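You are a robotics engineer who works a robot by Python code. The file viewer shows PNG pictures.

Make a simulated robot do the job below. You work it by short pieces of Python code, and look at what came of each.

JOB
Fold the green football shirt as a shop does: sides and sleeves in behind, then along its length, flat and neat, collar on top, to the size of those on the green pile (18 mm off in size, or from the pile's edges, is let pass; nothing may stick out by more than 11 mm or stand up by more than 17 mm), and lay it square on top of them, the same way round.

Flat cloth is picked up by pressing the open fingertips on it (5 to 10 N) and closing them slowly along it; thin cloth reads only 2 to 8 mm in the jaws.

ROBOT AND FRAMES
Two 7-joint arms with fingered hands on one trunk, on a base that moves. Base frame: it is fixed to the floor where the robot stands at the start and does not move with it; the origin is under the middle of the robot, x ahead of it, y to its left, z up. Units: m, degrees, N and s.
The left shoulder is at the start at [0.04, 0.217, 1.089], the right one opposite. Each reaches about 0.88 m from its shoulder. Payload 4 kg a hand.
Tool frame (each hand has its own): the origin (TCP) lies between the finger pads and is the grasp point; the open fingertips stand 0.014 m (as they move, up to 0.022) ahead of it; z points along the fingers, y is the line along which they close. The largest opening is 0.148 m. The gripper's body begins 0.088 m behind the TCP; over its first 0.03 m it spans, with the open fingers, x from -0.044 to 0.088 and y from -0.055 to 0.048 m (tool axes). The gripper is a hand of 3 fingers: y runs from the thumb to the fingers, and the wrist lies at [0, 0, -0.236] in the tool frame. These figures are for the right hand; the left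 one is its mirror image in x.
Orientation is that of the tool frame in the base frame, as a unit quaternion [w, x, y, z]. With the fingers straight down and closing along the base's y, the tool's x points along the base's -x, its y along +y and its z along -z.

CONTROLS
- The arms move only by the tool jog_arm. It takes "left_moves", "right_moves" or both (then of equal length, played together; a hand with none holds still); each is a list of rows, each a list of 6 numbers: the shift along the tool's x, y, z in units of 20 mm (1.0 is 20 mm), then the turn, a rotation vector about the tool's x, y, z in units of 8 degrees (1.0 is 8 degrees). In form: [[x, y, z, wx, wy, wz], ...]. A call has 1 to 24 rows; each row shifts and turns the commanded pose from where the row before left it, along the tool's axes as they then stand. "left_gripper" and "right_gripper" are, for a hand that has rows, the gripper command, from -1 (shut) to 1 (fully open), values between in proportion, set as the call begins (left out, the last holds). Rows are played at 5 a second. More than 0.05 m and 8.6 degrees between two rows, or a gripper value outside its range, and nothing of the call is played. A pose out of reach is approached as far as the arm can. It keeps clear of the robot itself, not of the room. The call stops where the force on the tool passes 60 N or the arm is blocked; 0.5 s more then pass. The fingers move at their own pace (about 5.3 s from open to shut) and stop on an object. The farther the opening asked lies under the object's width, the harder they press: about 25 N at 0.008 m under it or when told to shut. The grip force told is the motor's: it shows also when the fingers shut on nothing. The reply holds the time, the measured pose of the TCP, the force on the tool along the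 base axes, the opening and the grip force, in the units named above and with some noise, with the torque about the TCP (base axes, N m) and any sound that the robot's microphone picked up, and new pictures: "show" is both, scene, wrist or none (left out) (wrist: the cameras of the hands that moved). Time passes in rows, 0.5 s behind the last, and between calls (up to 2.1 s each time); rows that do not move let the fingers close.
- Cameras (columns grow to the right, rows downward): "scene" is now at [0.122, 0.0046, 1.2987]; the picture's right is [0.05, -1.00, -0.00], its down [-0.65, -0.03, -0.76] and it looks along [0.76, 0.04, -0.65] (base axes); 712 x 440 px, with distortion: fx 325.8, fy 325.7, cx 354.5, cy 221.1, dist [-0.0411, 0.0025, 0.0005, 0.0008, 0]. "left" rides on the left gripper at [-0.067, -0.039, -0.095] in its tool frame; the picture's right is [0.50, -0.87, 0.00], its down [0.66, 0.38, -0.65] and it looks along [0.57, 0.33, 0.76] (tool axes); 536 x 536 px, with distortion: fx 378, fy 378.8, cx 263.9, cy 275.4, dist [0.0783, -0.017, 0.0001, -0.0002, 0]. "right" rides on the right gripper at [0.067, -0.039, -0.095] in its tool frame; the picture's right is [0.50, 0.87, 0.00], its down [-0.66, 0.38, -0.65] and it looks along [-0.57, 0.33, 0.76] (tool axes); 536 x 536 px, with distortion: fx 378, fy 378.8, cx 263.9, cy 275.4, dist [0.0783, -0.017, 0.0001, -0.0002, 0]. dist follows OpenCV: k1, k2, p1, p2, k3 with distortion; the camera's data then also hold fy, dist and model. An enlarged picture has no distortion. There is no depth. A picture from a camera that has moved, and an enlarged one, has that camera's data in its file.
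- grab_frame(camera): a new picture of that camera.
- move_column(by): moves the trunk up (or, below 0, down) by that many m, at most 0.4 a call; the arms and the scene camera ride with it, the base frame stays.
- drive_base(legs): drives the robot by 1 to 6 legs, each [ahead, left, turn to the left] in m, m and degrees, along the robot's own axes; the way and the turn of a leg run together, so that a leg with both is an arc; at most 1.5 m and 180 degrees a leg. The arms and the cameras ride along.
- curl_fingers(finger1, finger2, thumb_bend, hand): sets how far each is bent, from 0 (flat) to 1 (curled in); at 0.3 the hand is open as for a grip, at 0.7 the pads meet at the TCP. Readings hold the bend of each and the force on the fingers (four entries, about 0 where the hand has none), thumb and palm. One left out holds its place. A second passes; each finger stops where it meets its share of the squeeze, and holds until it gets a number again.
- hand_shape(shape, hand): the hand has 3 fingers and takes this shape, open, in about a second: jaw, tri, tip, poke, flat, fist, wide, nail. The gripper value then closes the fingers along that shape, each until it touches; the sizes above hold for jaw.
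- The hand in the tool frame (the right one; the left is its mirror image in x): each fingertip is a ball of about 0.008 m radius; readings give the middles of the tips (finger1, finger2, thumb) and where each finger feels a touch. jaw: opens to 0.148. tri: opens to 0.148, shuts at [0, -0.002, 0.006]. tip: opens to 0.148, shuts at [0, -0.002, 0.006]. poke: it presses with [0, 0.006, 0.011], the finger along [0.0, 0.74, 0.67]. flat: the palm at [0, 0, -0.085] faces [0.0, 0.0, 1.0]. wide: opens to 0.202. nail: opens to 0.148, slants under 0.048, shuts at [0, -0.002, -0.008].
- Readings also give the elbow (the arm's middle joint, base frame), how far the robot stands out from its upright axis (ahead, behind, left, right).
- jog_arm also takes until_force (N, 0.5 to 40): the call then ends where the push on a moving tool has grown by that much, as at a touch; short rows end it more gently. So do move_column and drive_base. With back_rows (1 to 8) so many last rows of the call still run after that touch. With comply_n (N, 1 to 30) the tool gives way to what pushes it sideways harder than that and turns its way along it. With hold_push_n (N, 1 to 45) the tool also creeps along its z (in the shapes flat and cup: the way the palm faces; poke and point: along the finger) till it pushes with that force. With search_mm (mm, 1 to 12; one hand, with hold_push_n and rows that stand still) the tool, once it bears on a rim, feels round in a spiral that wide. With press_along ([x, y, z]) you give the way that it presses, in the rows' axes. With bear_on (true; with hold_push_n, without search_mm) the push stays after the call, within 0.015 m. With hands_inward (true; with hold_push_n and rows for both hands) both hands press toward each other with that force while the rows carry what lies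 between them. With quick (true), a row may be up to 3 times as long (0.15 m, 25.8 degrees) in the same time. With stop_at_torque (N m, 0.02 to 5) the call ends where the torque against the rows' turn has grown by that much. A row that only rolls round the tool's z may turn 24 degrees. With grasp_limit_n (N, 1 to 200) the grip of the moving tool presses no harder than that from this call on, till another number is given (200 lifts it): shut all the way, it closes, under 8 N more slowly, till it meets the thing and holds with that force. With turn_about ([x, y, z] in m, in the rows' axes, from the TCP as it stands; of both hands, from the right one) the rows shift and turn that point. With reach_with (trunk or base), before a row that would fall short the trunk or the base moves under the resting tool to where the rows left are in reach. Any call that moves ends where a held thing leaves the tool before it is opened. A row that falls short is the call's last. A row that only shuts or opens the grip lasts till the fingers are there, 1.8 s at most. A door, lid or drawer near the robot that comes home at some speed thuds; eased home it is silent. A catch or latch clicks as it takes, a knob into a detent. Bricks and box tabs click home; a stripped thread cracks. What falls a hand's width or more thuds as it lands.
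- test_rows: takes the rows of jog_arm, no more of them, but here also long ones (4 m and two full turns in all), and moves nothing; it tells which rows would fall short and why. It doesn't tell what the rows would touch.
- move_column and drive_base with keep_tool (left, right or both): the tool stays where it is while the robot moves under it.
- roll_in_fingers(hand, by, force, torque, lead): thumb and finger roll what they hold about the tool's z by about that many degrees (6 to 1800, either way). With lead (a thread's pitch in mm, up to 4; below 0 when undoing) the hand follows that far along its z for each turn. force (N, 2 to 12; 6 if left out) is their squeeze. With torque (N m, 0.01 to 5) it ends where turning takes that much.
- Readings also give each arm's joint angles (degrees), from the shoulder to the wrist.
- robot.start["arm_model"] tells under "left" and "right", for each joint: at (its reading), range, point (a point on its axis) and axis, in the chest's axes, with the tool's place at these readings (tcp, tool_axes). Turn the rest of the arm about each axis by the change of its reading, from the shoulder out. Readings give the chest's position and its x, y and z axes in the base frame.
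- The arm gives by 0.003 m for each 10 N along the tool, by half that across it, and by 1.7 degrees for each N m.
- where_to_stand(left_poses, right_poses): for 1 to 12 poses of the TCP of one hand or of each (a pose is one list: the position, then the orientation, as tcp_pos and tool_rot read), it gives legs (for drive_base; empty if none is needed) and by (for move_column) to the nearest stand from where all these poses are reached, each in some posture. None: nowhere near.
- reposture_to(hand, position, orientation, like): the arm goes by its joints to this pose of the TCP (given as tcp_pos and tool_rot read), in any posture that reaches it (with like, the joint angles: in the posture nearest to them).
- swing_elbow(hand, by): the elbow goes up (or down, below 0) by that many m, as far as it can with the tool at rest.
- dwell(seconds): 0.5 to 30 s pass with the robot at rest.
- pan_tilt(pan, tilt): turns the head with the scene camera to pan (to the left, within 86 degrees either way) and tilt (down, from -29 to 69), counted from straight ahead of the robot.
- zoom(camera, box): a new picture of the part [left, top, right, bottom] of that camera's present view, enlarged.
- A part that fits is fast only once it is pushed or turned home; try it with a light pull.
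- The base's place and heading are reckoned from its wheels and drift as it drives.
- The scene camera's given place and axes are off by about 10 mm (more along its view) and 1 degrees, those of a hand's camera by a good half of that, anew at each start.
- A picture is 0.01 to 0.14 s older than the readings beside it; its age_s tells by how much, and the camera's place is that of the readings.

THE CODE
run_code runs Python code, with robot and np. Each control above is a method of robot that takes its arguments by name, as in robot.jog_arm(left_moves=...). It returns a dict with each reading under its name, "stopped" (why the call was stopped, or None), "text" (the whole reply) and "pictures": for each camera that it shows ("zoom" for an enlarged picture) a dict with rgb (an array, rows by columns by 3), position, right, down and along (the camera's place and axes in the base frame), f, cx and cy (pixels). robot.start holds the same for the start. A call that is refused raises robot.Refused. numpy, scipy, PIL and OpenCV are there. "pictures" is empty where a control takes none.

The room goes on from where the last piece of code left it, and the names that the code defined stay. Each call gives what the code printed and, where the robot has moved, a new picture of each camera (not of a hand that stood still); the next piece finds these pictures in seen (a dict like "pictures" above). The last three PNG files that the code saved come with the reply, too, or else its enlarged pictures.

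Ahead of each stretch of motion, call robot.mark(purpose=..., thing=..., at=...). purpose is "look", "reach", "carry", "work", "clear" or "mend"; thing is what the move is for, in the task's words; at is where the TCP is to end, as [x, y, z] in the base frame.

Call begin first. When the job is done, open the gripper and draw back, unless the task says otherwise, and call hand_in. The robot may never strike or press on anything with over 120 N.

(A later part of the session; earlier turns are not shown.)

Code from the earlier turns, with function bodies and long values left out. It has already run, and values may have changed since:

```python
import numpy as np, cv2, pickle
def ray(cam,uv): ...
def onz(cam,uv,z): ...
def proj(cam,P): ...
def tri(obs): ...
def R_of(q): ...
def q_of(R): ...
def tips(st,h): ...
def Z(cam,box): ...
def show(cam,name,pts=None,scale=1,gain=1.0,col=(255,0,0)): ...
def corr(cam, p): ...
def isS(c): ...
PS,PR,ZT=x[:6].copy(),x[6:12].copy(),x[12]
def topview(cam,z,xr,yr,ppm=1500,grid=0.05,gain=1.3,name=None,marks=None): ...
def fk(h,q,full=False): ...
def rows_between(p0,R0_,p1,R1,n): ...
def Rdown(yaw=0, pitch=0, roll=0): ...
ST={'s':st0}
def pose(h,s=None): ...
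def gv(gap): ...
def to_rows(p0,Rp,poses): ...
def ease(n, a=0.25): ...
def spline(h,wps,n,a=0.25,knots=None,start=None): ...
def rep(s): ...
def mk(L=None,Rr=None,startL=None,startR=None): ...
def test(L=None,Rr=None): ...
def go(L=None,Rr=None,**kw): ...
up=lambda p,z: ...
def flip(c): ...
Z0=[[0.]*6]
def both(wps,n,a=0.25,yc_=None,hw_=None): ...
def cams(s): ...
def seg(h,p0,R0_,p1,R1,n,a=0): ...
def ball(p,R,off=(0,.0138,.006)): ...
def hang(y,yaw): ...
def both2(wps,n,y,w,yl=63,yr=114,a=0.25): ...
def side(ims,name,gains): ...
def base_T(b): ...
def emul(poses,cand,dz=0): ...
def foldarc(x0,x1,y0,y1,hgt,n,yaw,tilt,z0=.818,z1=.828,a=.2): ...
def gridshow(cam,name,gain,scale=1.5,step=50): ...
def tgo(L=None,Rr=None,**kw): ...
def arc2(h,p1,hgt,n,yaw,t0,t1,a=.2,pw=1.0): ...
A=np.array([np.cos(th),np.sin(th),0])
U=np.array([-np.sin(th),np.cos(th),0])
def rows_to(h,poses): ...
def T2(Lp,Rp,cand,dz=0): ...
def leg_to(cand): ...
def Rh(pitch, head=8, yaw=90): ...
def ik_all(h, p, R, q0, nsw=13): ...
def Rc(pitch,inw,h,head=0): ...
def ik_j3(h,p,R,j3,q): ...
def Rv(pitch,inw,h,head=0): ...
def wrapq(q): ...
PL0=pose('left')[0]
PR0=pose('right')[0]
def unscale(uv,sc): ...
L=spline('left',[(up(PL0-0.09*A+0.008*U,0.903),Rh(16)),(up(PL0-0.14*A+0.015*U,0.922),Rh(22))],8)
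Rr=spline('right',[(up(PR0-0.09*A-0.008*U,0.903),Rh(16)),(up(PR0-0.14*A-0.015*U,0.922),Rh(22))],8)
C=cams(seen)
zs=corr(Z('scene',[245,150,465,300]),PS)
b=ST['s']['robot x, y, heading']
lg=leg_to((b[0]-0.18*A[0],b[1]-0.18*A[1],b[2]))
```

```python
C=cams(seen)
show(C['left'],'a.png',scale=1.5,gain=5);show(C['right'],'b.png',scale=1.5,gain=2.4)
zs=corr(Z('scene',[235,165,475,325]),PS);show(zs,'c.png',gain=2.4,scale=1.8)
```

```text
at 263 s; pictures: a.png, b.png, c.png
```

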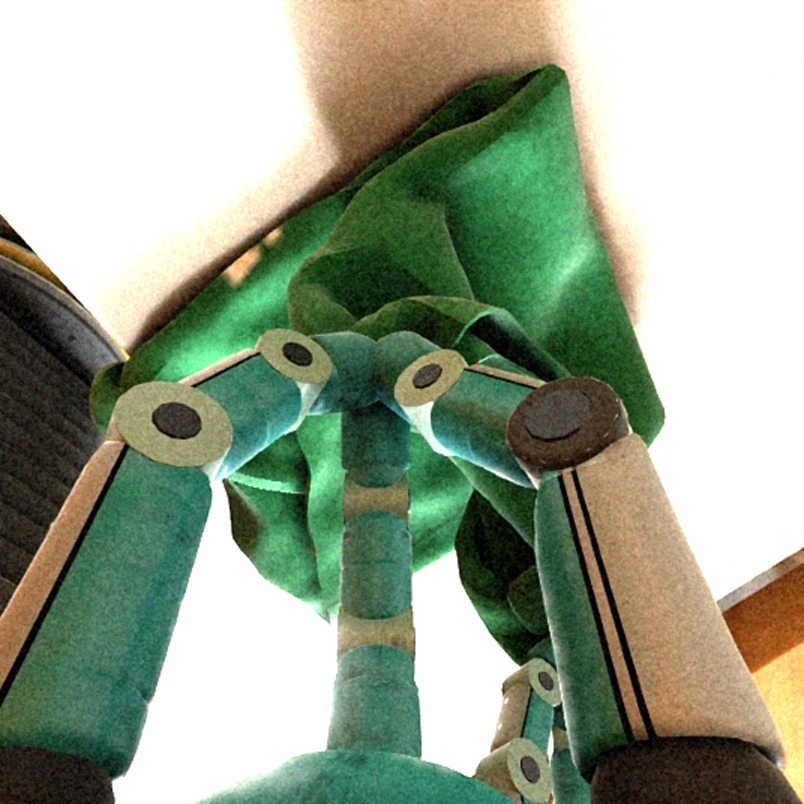

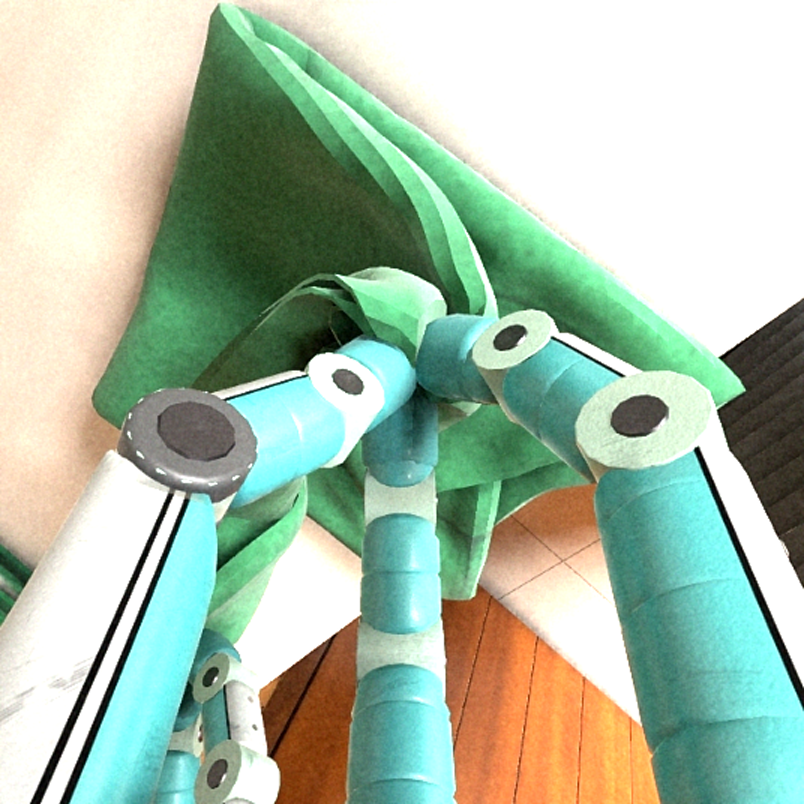

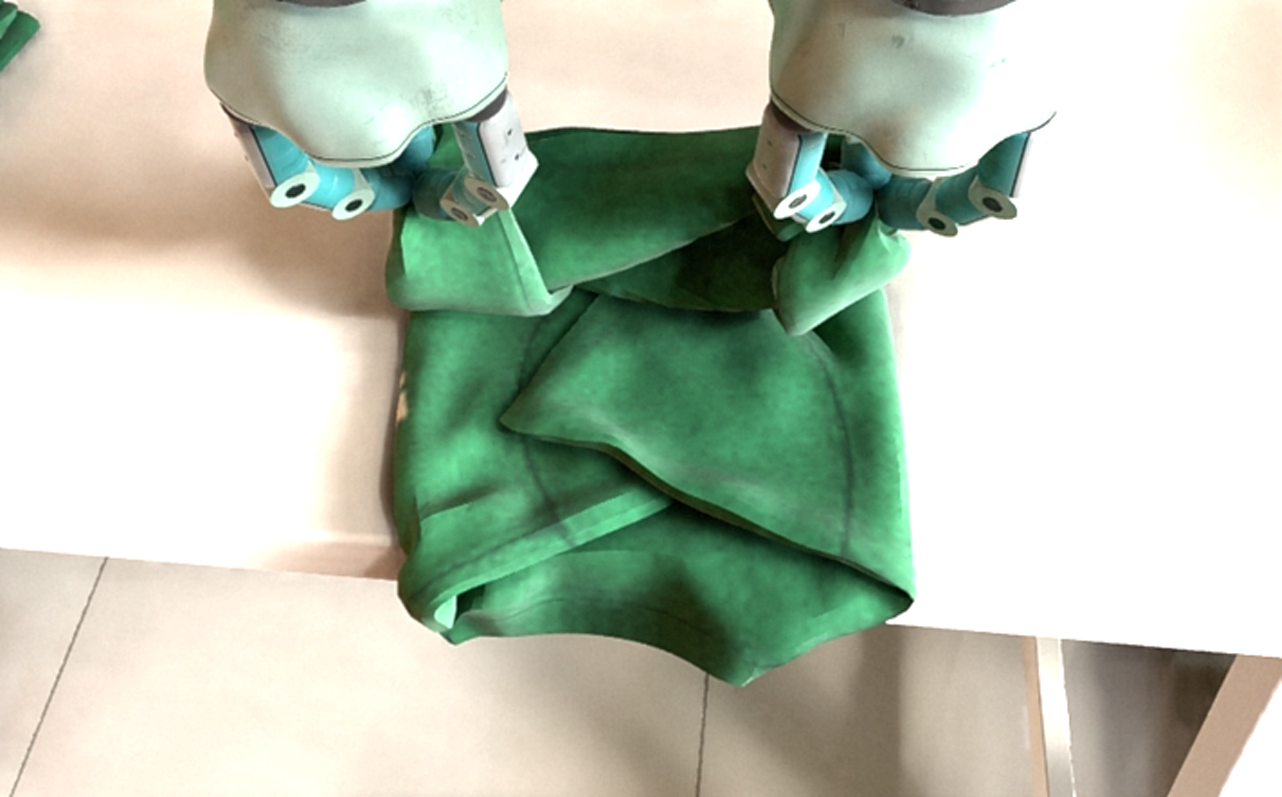

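```python
zc=corr(Z('scene',[295,255,425,315]),PS);show(zc,'c.png',gain=2.6,scale=1.8)
print('fold R',onz(C['right'],unscale((222,5),1.5),0.815),'fold L from right cam',onz(C['right'],unscale((95,405),1.5),0.815))
print('fold L',onz(C['left'],unscale((560,66),1.5),0.815),'fold R from left cam',onz(C['left'],unscale((664,425),1.5),0.815))
print('R shoulder',tri([(zs,unscale((914,600),1.8)),(C['right'],unscale((746,392),1.5))]))
print('R tip',tri([(zs,unscale((740,685),1.8)),(C['left'],unscale((335,620),1.5))]))
zl=Z('left',[40,210,300,470]);show(zl,'a.png',gain=6,scale=1.5)
zr=corr(Z('right',[250,200,520,470]),PR);show(zr,'b.png',gain=2.6,scale=1.5)
```

```text
fold R [[ 0.6703 -0.1448  0.815 ]] fold L from right cam [[0.6485 0.0608 0.815 ]]
fold L [[0.6436 0.0355 0.815 ]] fold R from left cam [[ 0.6618 -0.1541  0.815 ]]
R shoulder (array([ 0.4467, -0.1728,  0.8097]), [array([1.5, 0.5]), array([-2.1,  0.8])])
R tip (array([ 0.4356, -0.1301,  0.8077]), [array([ 29.6, -37. ]), array([-37.5,  -9.1])])
at 263 s; pictures: c.png, a.png, b.png
```

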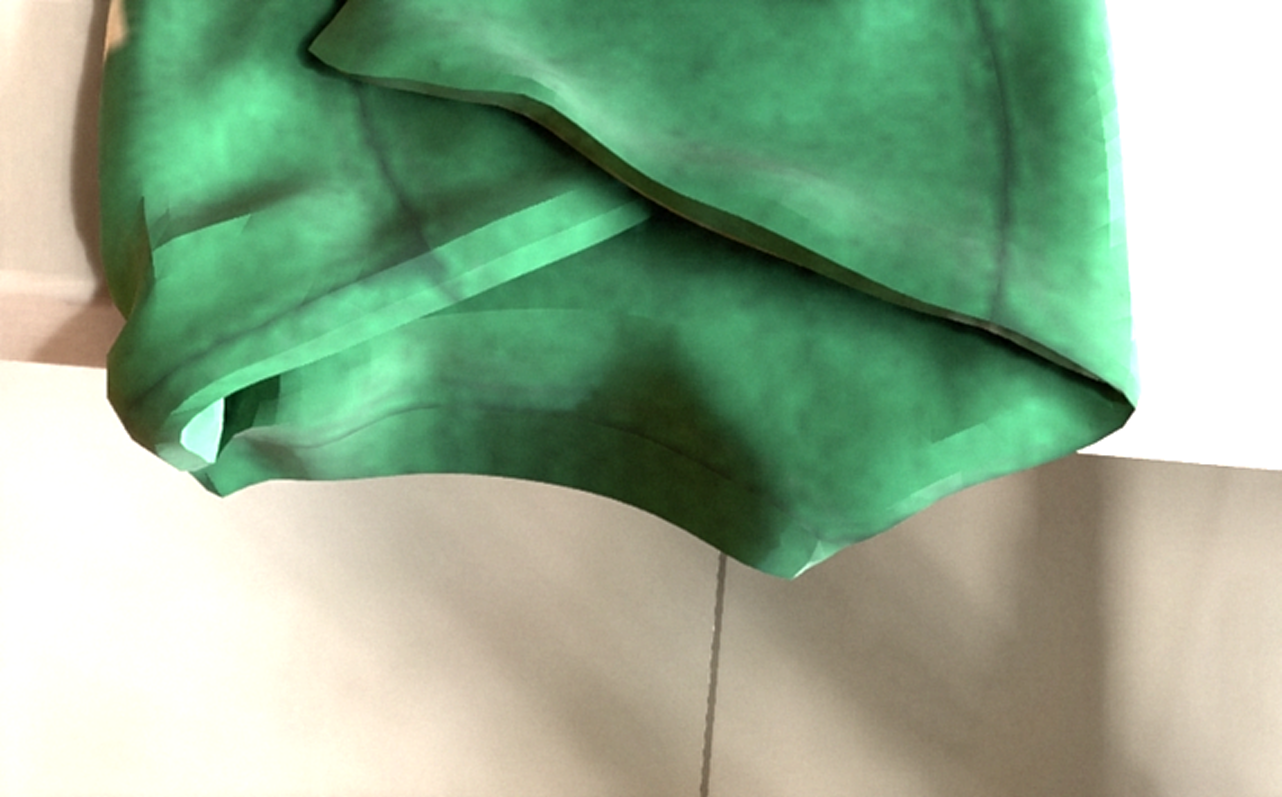

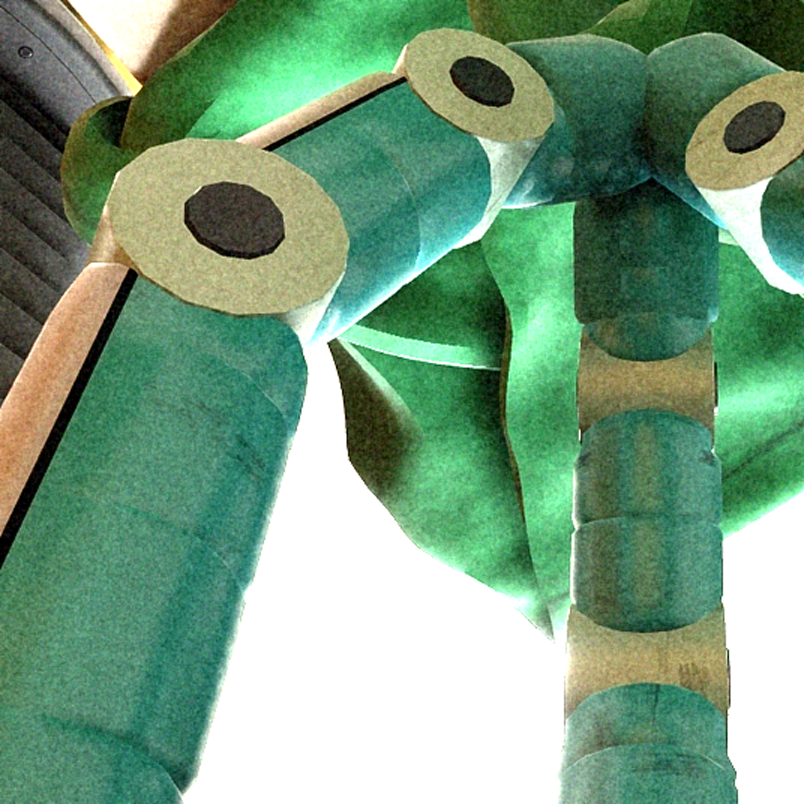

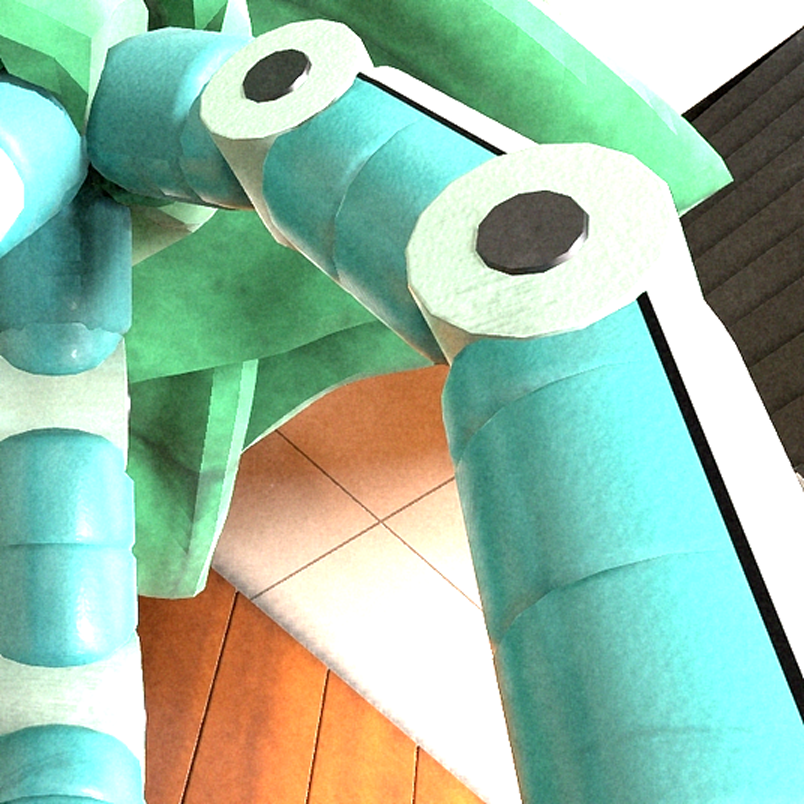

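```python
print('R tip',tri([(zc,unscale((795,578),1.8)),(zl,unscale((352,460),1.5))]))
print('R shoulder',tri([(zc,unscale((1135,405),1.8)),(zl,unscale((553,636),1.5))]),tri([(zc,unscale((1135,405),1.8)),(zr,unscale((734,183),1.5))]))
print('L shoulder',tri([(zc,unscale((170,420),1.8)),(zr,unscale((200,596),1.5))]))
print('L loop',tri([(zc,unscale((110,395),1.8)),(zl,unscale((63,170),1.5))]))
for z in (0.76,0.77,0.78,0.79,0.80,0.81): print(z,onz(zc,unscale((222,495),1.8),z),onz(zc,unscale((795,578),1.8),z),onz(zc,unscale((500,474),1.8),z))
print('table edge',onz(zc,unscale((50,290),1.8),0.802),onz(zc,unscale((50,362),1.8),0.775),onz(zc,unscale((1200,463),1.8),0.775))
print('stripes',onz(zs,unscale((403,375),1.8),0.812),onz(zs,unscale((403,420),1.8),0.812))
topview(zs,0.812,(0.38,0.70),(-0.23,0.09),ppm=2600,gain=2.4,name='a.png')
```

```text
R tip (array([ 0.4285, -0.112 ,  0.7663]), [array([-8.5,  6.6]), array([8.5, 3.2])])
R shoulder (array([ 0.4498, -0.1708,  0.8018]), [array([-6.4,  7. ]), array([7.1, 2.8])]) (array([ 0.4469, -0.1729,  0.8101]), [array([3.1, 1.1]), array([-4. ,  1.6])])
L shoulder (array([ 0.4267, -0.0024,  0.803 ]), [array([3.7, 3.8]), array([-3.9,  1.4])])
L loop (array([0.4342, 0.0106, 0.8004]), [array([ 3.7, -1.6]), array([-4.8, -2. ])])
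0.76 [[ 0.4397 -0.0043  0.76  ]] [[ 0.4351 -0.1146  0.76  ]] [[ 0.4507 -0.0565  0.76  ]]
0.77 [[ 0.4337 -0.0064  0.77  ]] [[ 0.4292 -0.1146  0.77  ]] [[ 0.4445 -0.0576  0.77  ]]
0.78 [[ 0.4277 -0.0085  0.78  ]] [[ 0.4233 -0.1146  0.78  ]] [[ 0.4383 -0.0587  0.78  ]]
0.79 [[ 0.4217 -0.0106  0.79  ]] [[ 0.4174 -0.1147  0.79  ]] [[ 0.4321 -0.0598  0.79  ]]
0.8 [[ 0.4157 -0.0127  0.8   ]] [[ 0.4115 -0.1147  0.8   ]] [[ 0.4259 -0.061   0.8   ]]
0.81 [[ 0.4097 -0.0148  0.81  ]] [[ 0.4056 -0.1147  0.81  ]] [[ 0.4197 -0.0621  0.81  ]]
table edge [[0.4537 0.0276 0.802 ]] [[0.4556 0.0314 0.775 ]] [[ 0.4595 -0.1881  0.775 ]]
stripes [[0.5266 0.0304 0.812 ]] [[0.504  0.0252 0.812 ]]
at 263 s; pictures: a.png
```

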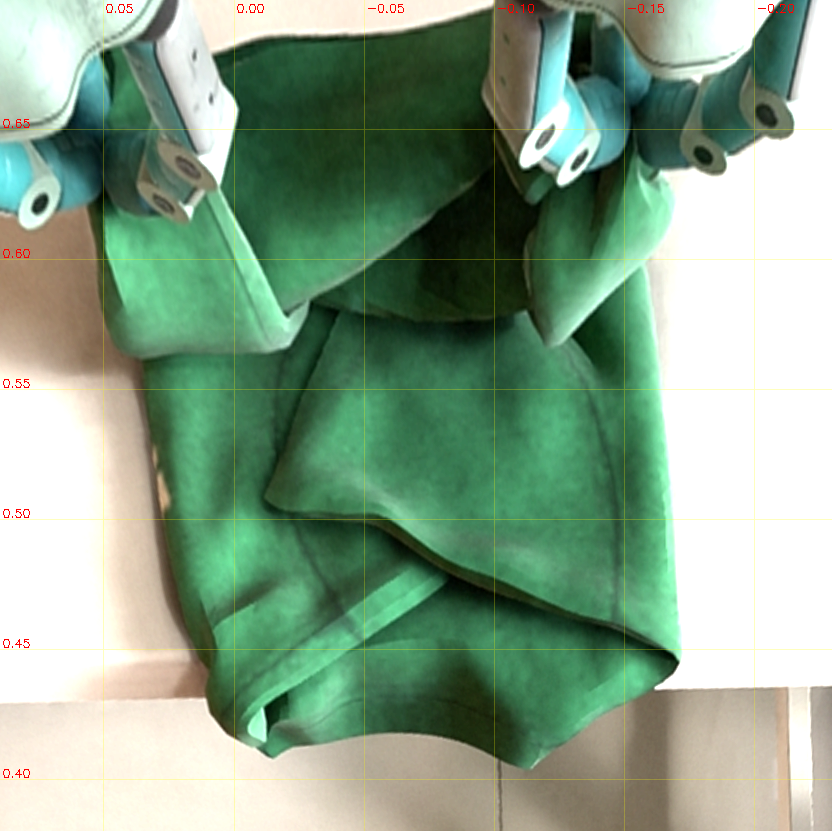

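```python
p1=pose('left')[0];p2=pose('right')[0]
robot.mark(purpose='work',thing='fold the shirt along its length',at=list(up(p1-0.07*A,0.862)))
L=spline('left',[(up(p1-0.04*A+0.002*U,0.893),Rh(29)),(up(p1-0.07*A+0.004*U,0.862),Rh(35))],10)
Rr=spline('right',[(up(p2-0.04*A-0.004*U,0.893),Rh(29)),(up(p2-0.07*A-0.008*U,0.862),Rh(35))],10)
s=tgo(L,Rr)
```

```text
t 265.7 stopped None base [0.0132, -0.1257, 6.1] chest z 1.087
left [0.458, 0.0124, 0.8619] z [ 0.57  0.07 -0.82] y [-0.81 -0.12 -0.57] F [-0.6, -1.5, -2.1] gap 0.0 gf 25.3 ff [0.0, 0.0, 0.0, 0.1, 0.0, 0.0] q [98.3, 25.7, -106.5, 135.8, -161.7, 109.3, 80.4] elb [0.353, 0.262, 1.128]
right [0.4745, -0.1606, 0.8623] z [ 0.57  0.08 -0.82] y [-0.81 -0.12 -0.57] F [3.9, 0.9, 2.5] gap 0.0 gf 24.9 ff [0.0, 0.0, 0.0, 0.0, 0.1, 0.1] q [98.6, 26.0, -107.0, 136.6, -161.8, 107.0, 78.9] elb [0.427, -0.434, 1.13]
at 266 s; pictures: scene, right, left
```

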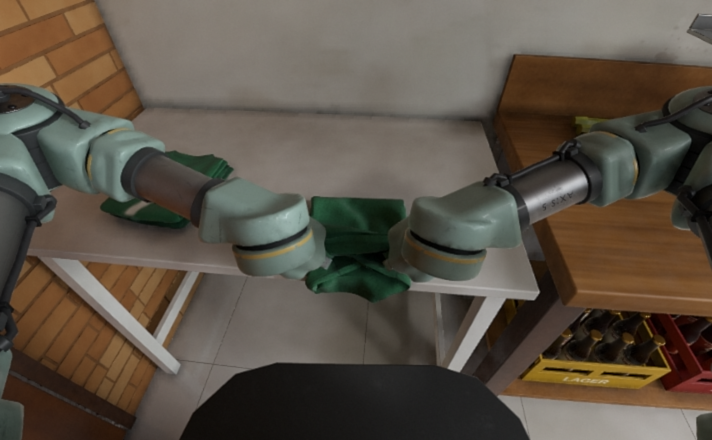

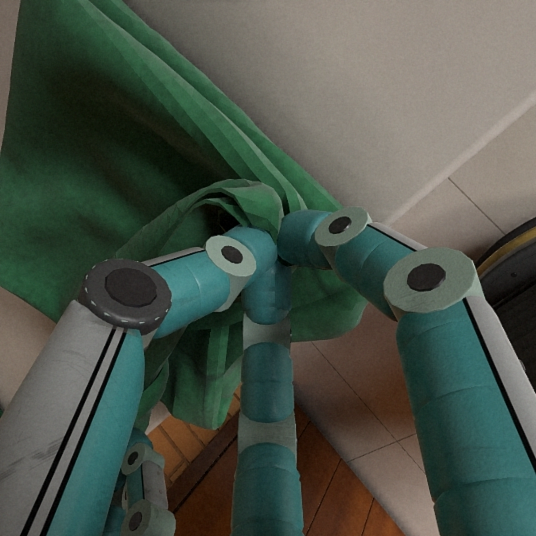

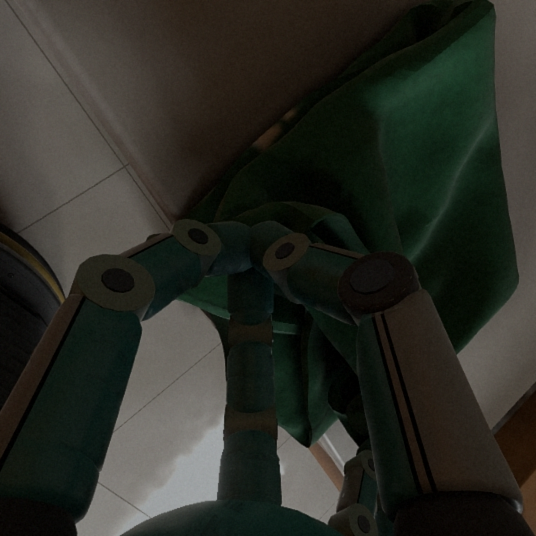

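```python
C=cams(seen)
show(C['left'],'a.png',scale=1.5,gain=5);show(C['right'],'b.png',scale=1.5,gain=2.4)
zs=corr(Z('scene',[250,185,470,325]),PS);show(zs,'c.png',gain=2.4,scale=1.8)
```

```text
at 266 s; pictures: a.png, b.png, c.png
```

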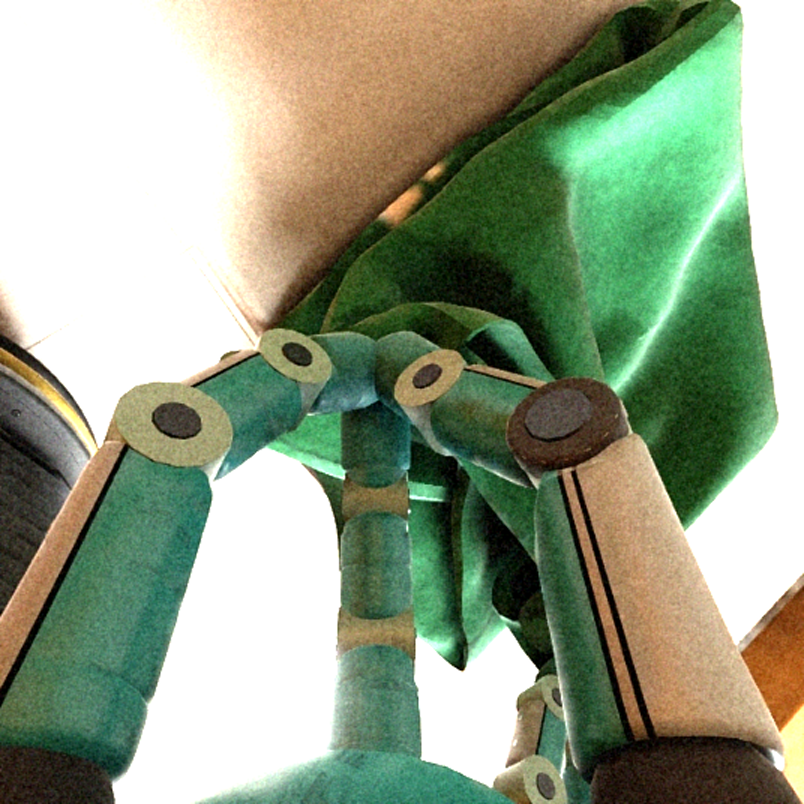

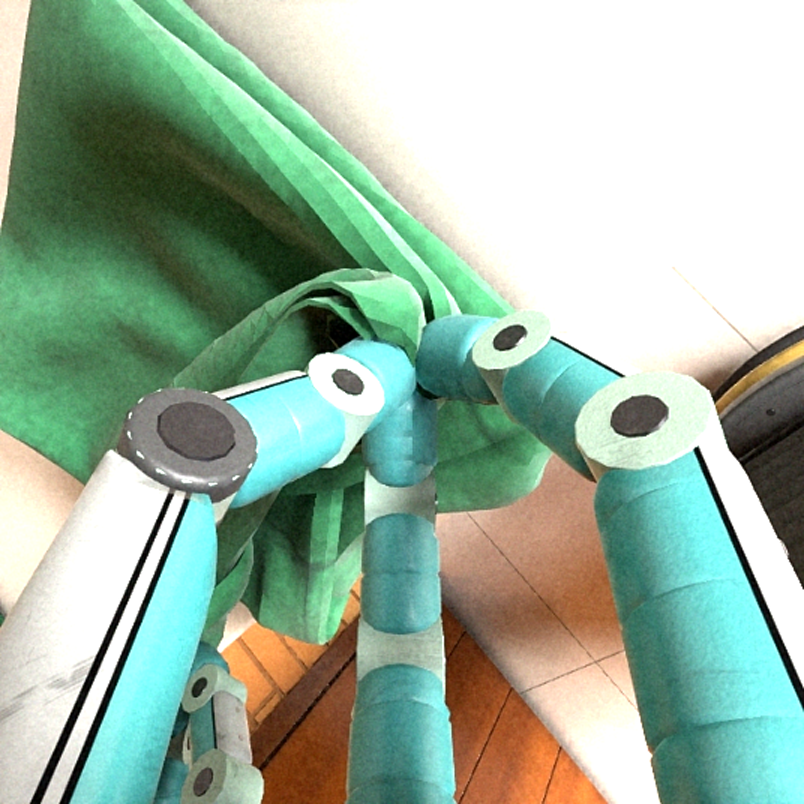

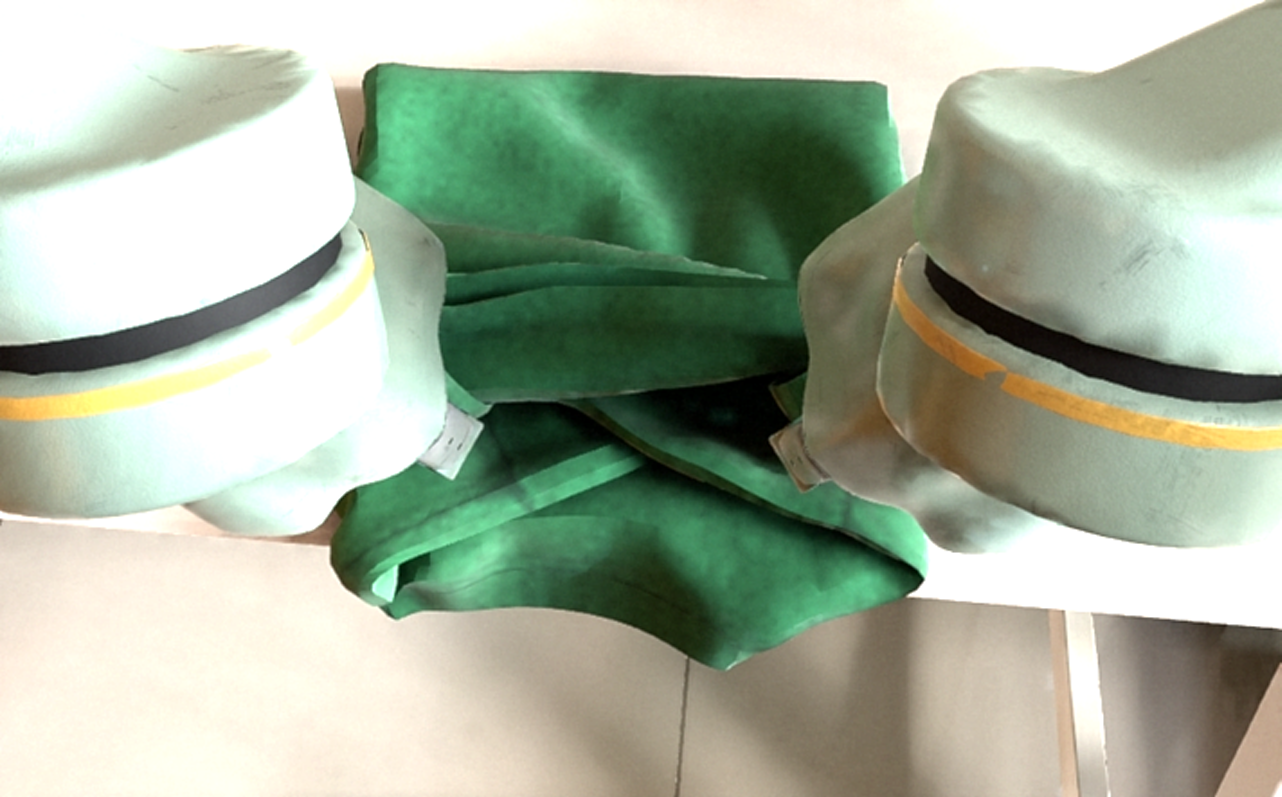

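```python
print('fold L',tri([(zs,unscale((378,65),1.8)),(C['left'],unscale((735,3),1.5))]))
print('fold R',tri([(zs,unscale((885,85),1.8)),(C['left'],unscale((778,420),1.5))]))
for z in (0.815,0.825): print(z,onz(zs,unscale((378,65),1.8),z),onz(zs,unscale((630,76),1.8),z),onz(zs,unscale((885,85),1.8),z))
zsr=[0.82,0.83,0.84,0.85,0.86]
P=np.vstack([np.array([onz(zs,unscale(uv,1.8),z)[0] for z in zsr]) for uv in [(600,286),(600,243),(600,397)]]);print(P.round(3))
show(C['right'],'b.png',pts=P,scale=1.8,gain=2.6)
show(C['left'],'a.png',pts=P,scale=1.8,gain=6)
```

```text
fold L (array([0.6195, 0.033 , 0.8365]), [array([2. , 8.6]), array([ 15.4, -11.3])])
fold R (array([ 0.6409, -0.1543,  0.8289]), [array([0.5, 6.8]), array([ 7.6, -1.7])])
0.815 [[0.6519 0.0434 0.815 ]] [[ 0.6571 -0.0559  0.815 ]] [[ 0.6636 -0.1549  0.815 ]]
0.825 [[0.6407 0.04   0.825 ]] [[ 0.6458 -0.0572  0.825 ]] [[ 0.6522 -0.1541  0.825 ]]
[[ 0.542 -0.059  0.82 ]
 [ 0.533 -0.06   0.83 ]
 [ 0.524 -0.061  0.84 ]
 [ 0.515 -0.063  0.85 ]
 [ 0.506 -0.064  0.86 ]
 [ 0.562 -0.056  0.82 ]
 [ 0.553 -0.058  0.83 ]
 [ 0.543 -0.059  0.84 ]
 [ 0.534 -0.06   0.85 ]
 [ 0.524 -0.061  0.86 ]
 [ 0.493 -0.065  0.82 ]
 [ 0.485 -0.066  0.83 ]
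 [ 0.477 -0.067  0.84 ]
 [ 0.469 -0.068  0.85 ]
 [ 0.462 -0.069  0.86 ]]
at 266 s; pictures: b.png, a.png
```

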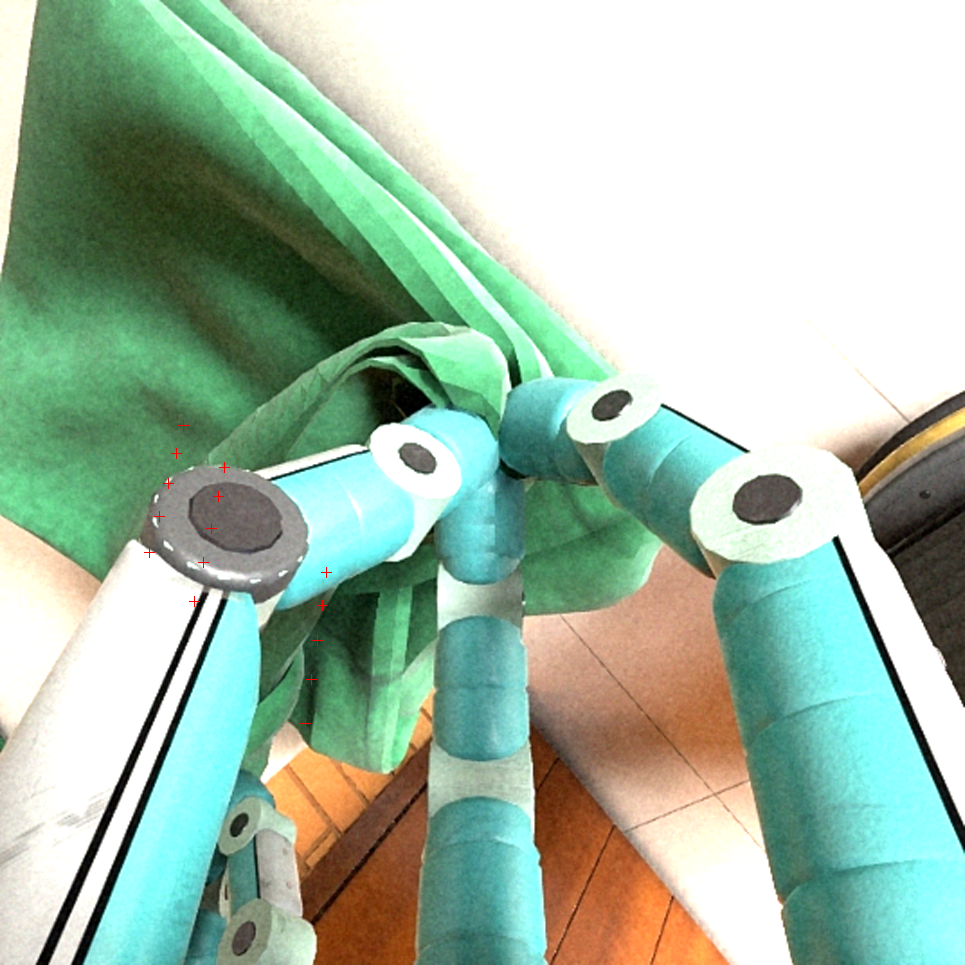

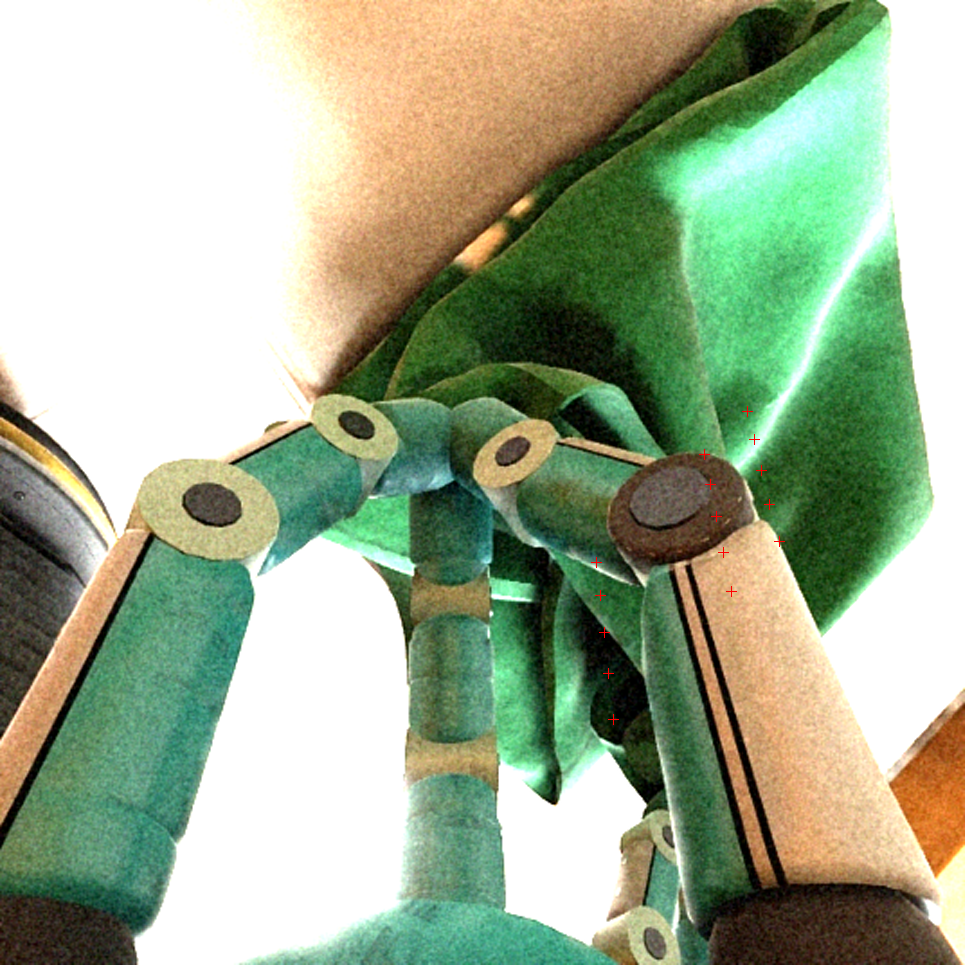

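```python
p1=pose('left')[0];p2=pose('right')[0]
L=spline('left',[(up(p1-0.006*A,0.843),Rh(36))],4)
Rr=spline('right',[(up(p2-0.006*A,0.843),Rh(36))],4)
s=tgo(L,Rr)
if not s['stopped']:
    robot.mark(purpose='clear',thing="the shirt's hem",at=list(up(p1+0.02*A,0.91)))
    s=rep(robot.jog_arm(left_moves=Z0*5,right_moves=Z0*5,left_gripper=gv(0.03),right_gripper=gv(0.03)))
if not s['stopped']:
    L=spline('left',[(up(p1-0.022*A,0.868),Rh(32)),(up(p1-0.012*A,0.90),Rh(20)),(up(p1+0.02*A,0.912),Rh(8))],10)
    Rr=spline('right',[(up(p2-0.022*A,0.868),Rh(32)),(up(p2-0.012*A,0.90),Rh(20)),(up(p2+0.02*A,0.912),Rh(8))],10)
    s=tgo(L,Rr)
```

```text
t 267.6 stopped None base [0.0132, -0.1257, 6.1] chest z 1.0899
left [0.4519, 0.0122, 0.8441] z [ 0.58  0.09 -0.81] y [-0.8  -0.11 -0.59] F [-0.4, -1.6, -2.2] gap 0.0 gf 24.4 ff [0.0, 0.0, 0.0, 0.0, 0.0, 0.0] q [101.0, 22.4, -115.6, 137.0, -164.2, 105.0, 90.0] elb [0.36, 0.244, 1.144]
right [0.4684, -0.1617, 0.8436] z [ 0.58  0.08 -0.81] y [-0.8  -0.12 -0.59] F [4.5, 0.9, 2.5] gap 0.0 gf 24.8 ff [0.0, 0.0, 0.0, 0.0, 0.0, 0.0] q [100.9, 23.2, -115.5, 137.6, -164.1, 102.1, 88.1] elb [0.429, -0.418, 1.143]
t 269.5 stopped None base [0.0132, -0.1257, 6.1] chest z 1.0899
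left [0.4518, 0.0122, 0.8436] z [ 0.58  0.09 -0.81] y [-0.8  -0.11 -0.59] F [-0.4, -1.5, -2.3] gap 0.0297 gf 0.1 ff [0.1, 0.0, 0.0, 0.0, 0.1, 0.0] q [100.9, 22.4, -115.6, 137.0, -164.3, 105.0, 90.0] elb [0.36, 0.244, 1.144]
right [0.4683, -0.1616, 0.8433] z [ 0.58  0.08 -0.81] y [-0.8  -0.12 -0.59] F [4.3, 0.8, 2.4] gap 0.03 gf 0.0 ff [0.1, 0.0, 0.1, 0.0, 0.0, 0.0] q [100.9, 23.2, -115.6, 137.5, -164.1, 102.2, 88.1] elb [0.429, -0.418, 1.143]
t 272.1 stopped None base [0.0132, -0.1257, 6.1] chest z 1.0884
left [0.4776, 0.015, 0.9121] z [ 0.14  0.02 -0.99] y [-0.98 -0.14 -0.14] F [0.1, -0.8, -0.6] gap 0.0297 gf 0.0 ff [0.1, 0.1, 0.0, 0.0, 0.0, 0.0] q [105.9, 27.5, -100.0, 110.6, -115.9, 98.0, 54.5] elb [0.34, 0.27, 1.177]
right [0.4936, -0.1579, 0.9118] z [ 0.14  0.02 -0.99] y [-0.98 -0.13 -0.14] F [1.0, 0.4, 0.7] gap 0.03 gf 0.2 ff [0.1, 0.0, 0.1, 0.0, 0.1, 0.0] q [106.9, 26.5, -101.2, 110.7, -114.4, 96.0, 52.3] elb [0.416, -0.438, 1.182]
at 272 s; pictures: scene, right, left
```

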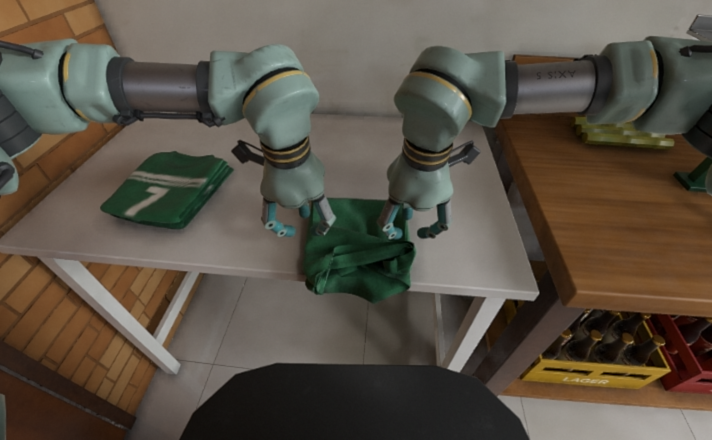

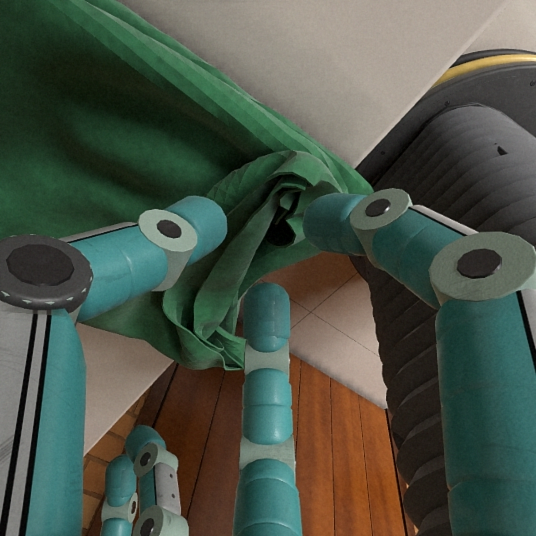

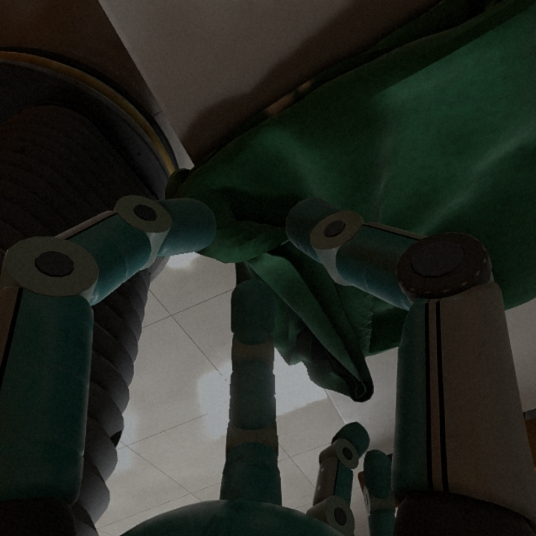

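```python
C=cams(seen)
show(C['left'],'a.png',scale=1.5,gain=5);show(C['right'],'b.png',scale=1.5,gain=2.4)
zs=corr(Z('scene',[250,185,470,325]),PS);show(zs,'c.png',gain=2.4,scale=1.8)
```

```text
at 272 s; pictures: a.png, b.png, c.png
```

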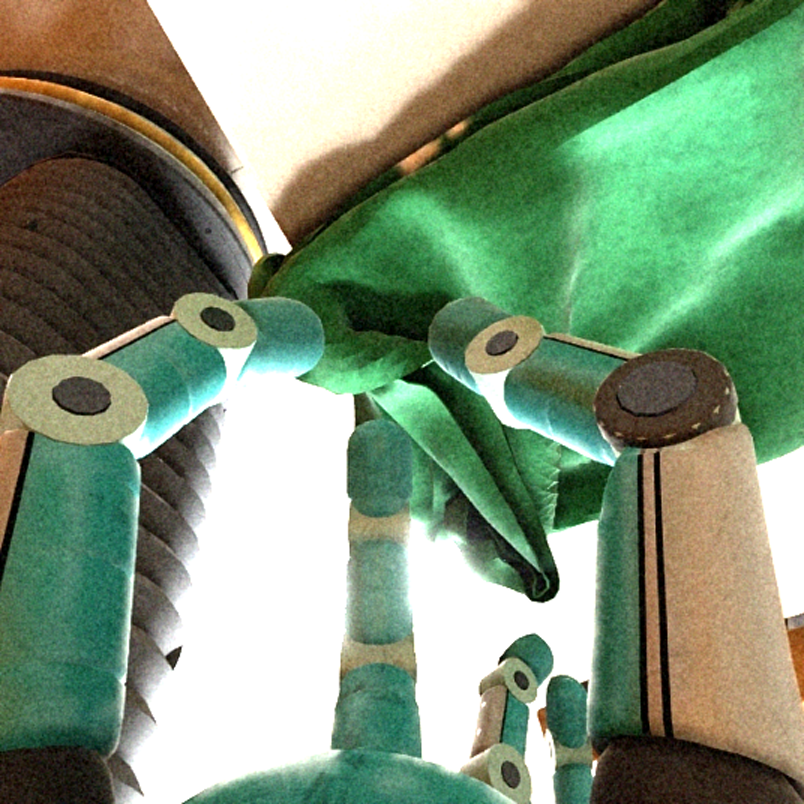

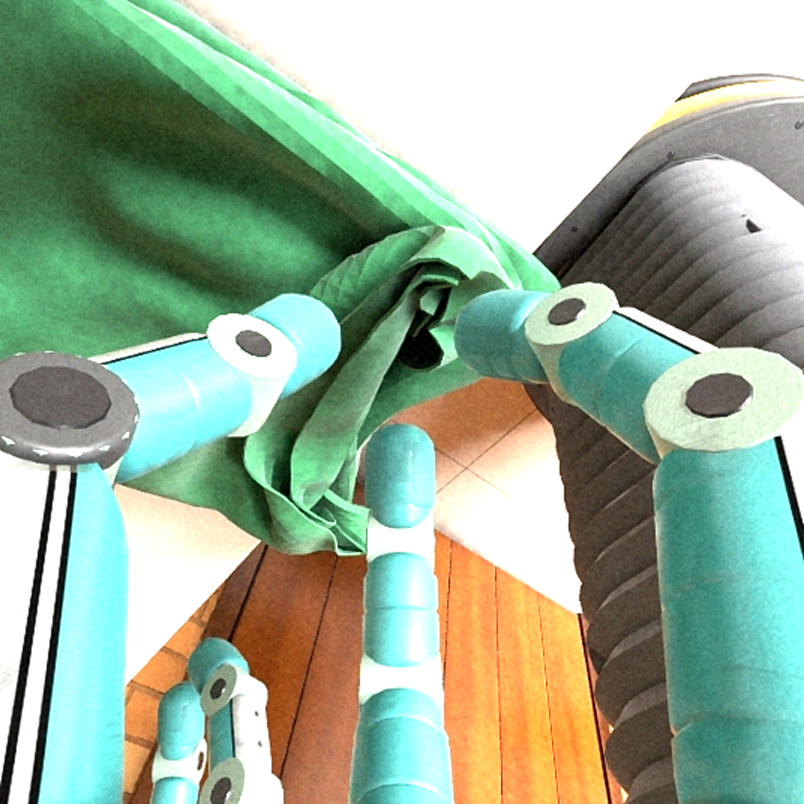

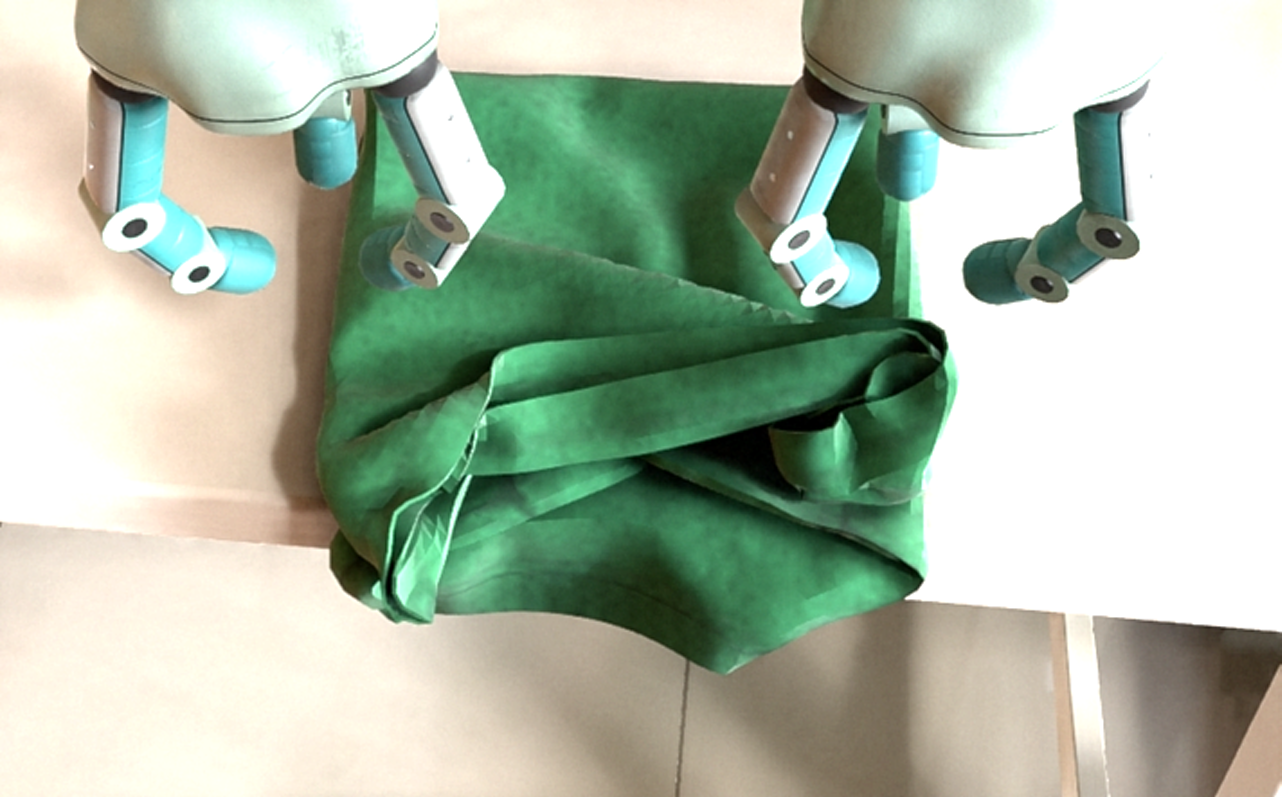

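```python
print('R top',tri([(zs,unscale((935,322),1.8)),(C['right'],unscale((440,228),1.5)),(C['left'],unscale((545,600),1.5))]))
print('L bend',tri([(zs,unscale((497,352),1.8)),(C['right'],unscale((246,455),1.5))]))
print('L corner',tri([(zs,unscale((400,620),1.8)),(C['right'],unscale((345,555),1.5))]))
for z in (0.82,0.83,0.84): print(z,onz(zs,unscale((485,235),1.8),z),onz(zs,unscale((800,320),1.8),z),onz(zs,unscale((640,457),1.8),z),onz(zs,unscale((870,503),1.8),z),onz(zs,unscale((630,80),1.8),z))
zr=corr(Z('right',[110,110,400,400]),PR);show(zr,'b.png',gain=2.6,scale=1.7)
zl=Z('left',[170,170,430,430]);show(zl,'a.png',gain=6,scale=1.7)
```

```text
R top (array([ 0.4977, -0.1717,  0.857 ]), [array([ 4.5, 13.6]), array([-2. , 15.4]), array([13.5,  0.6])])
L bend (array([ 0.4991, -0.0321,  0.8289]), [array([2.8, 4.2]), array([-4.2,  2. ])])
L corner (array([ 0.4161, -0.0076,  0.815 ]), [array([-11.5, -15.6]), array([12. , -5.7])])
0.82 [[ 0.5624 -0.015   0.82  ]] [[ 0.5357 -0.1282  0.82  ]] [[ 0.4719 -0.0806  0.82  ]] [[ 0.4629 -0.1536  0.82  ]] [[ 0.6508 -0.0566  0.82  ]]
0.83 [[ 0.553  -0.0171  0.83  ]] [[ 0.5269 -0.1279  0.83  ]] [[ 0.4645 -0.0814  0.83  ]] [[ 0.4557 -0.1528  0.83  ]] [[ 0.6396 -0.0579  0.83  ]]
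0.84 [[ 0.5437 -0.0193  0.84  ]] [[ 0.5181 -0.1277  0.84  ]] [[ 0.4571 -0.0821  0.84  ]] [[ 0.4484 -0.152   0.84  ]] [[ 0.6284 -0.0591  0.84  ]]
at 272 s; pictures: b.png, a.png
```

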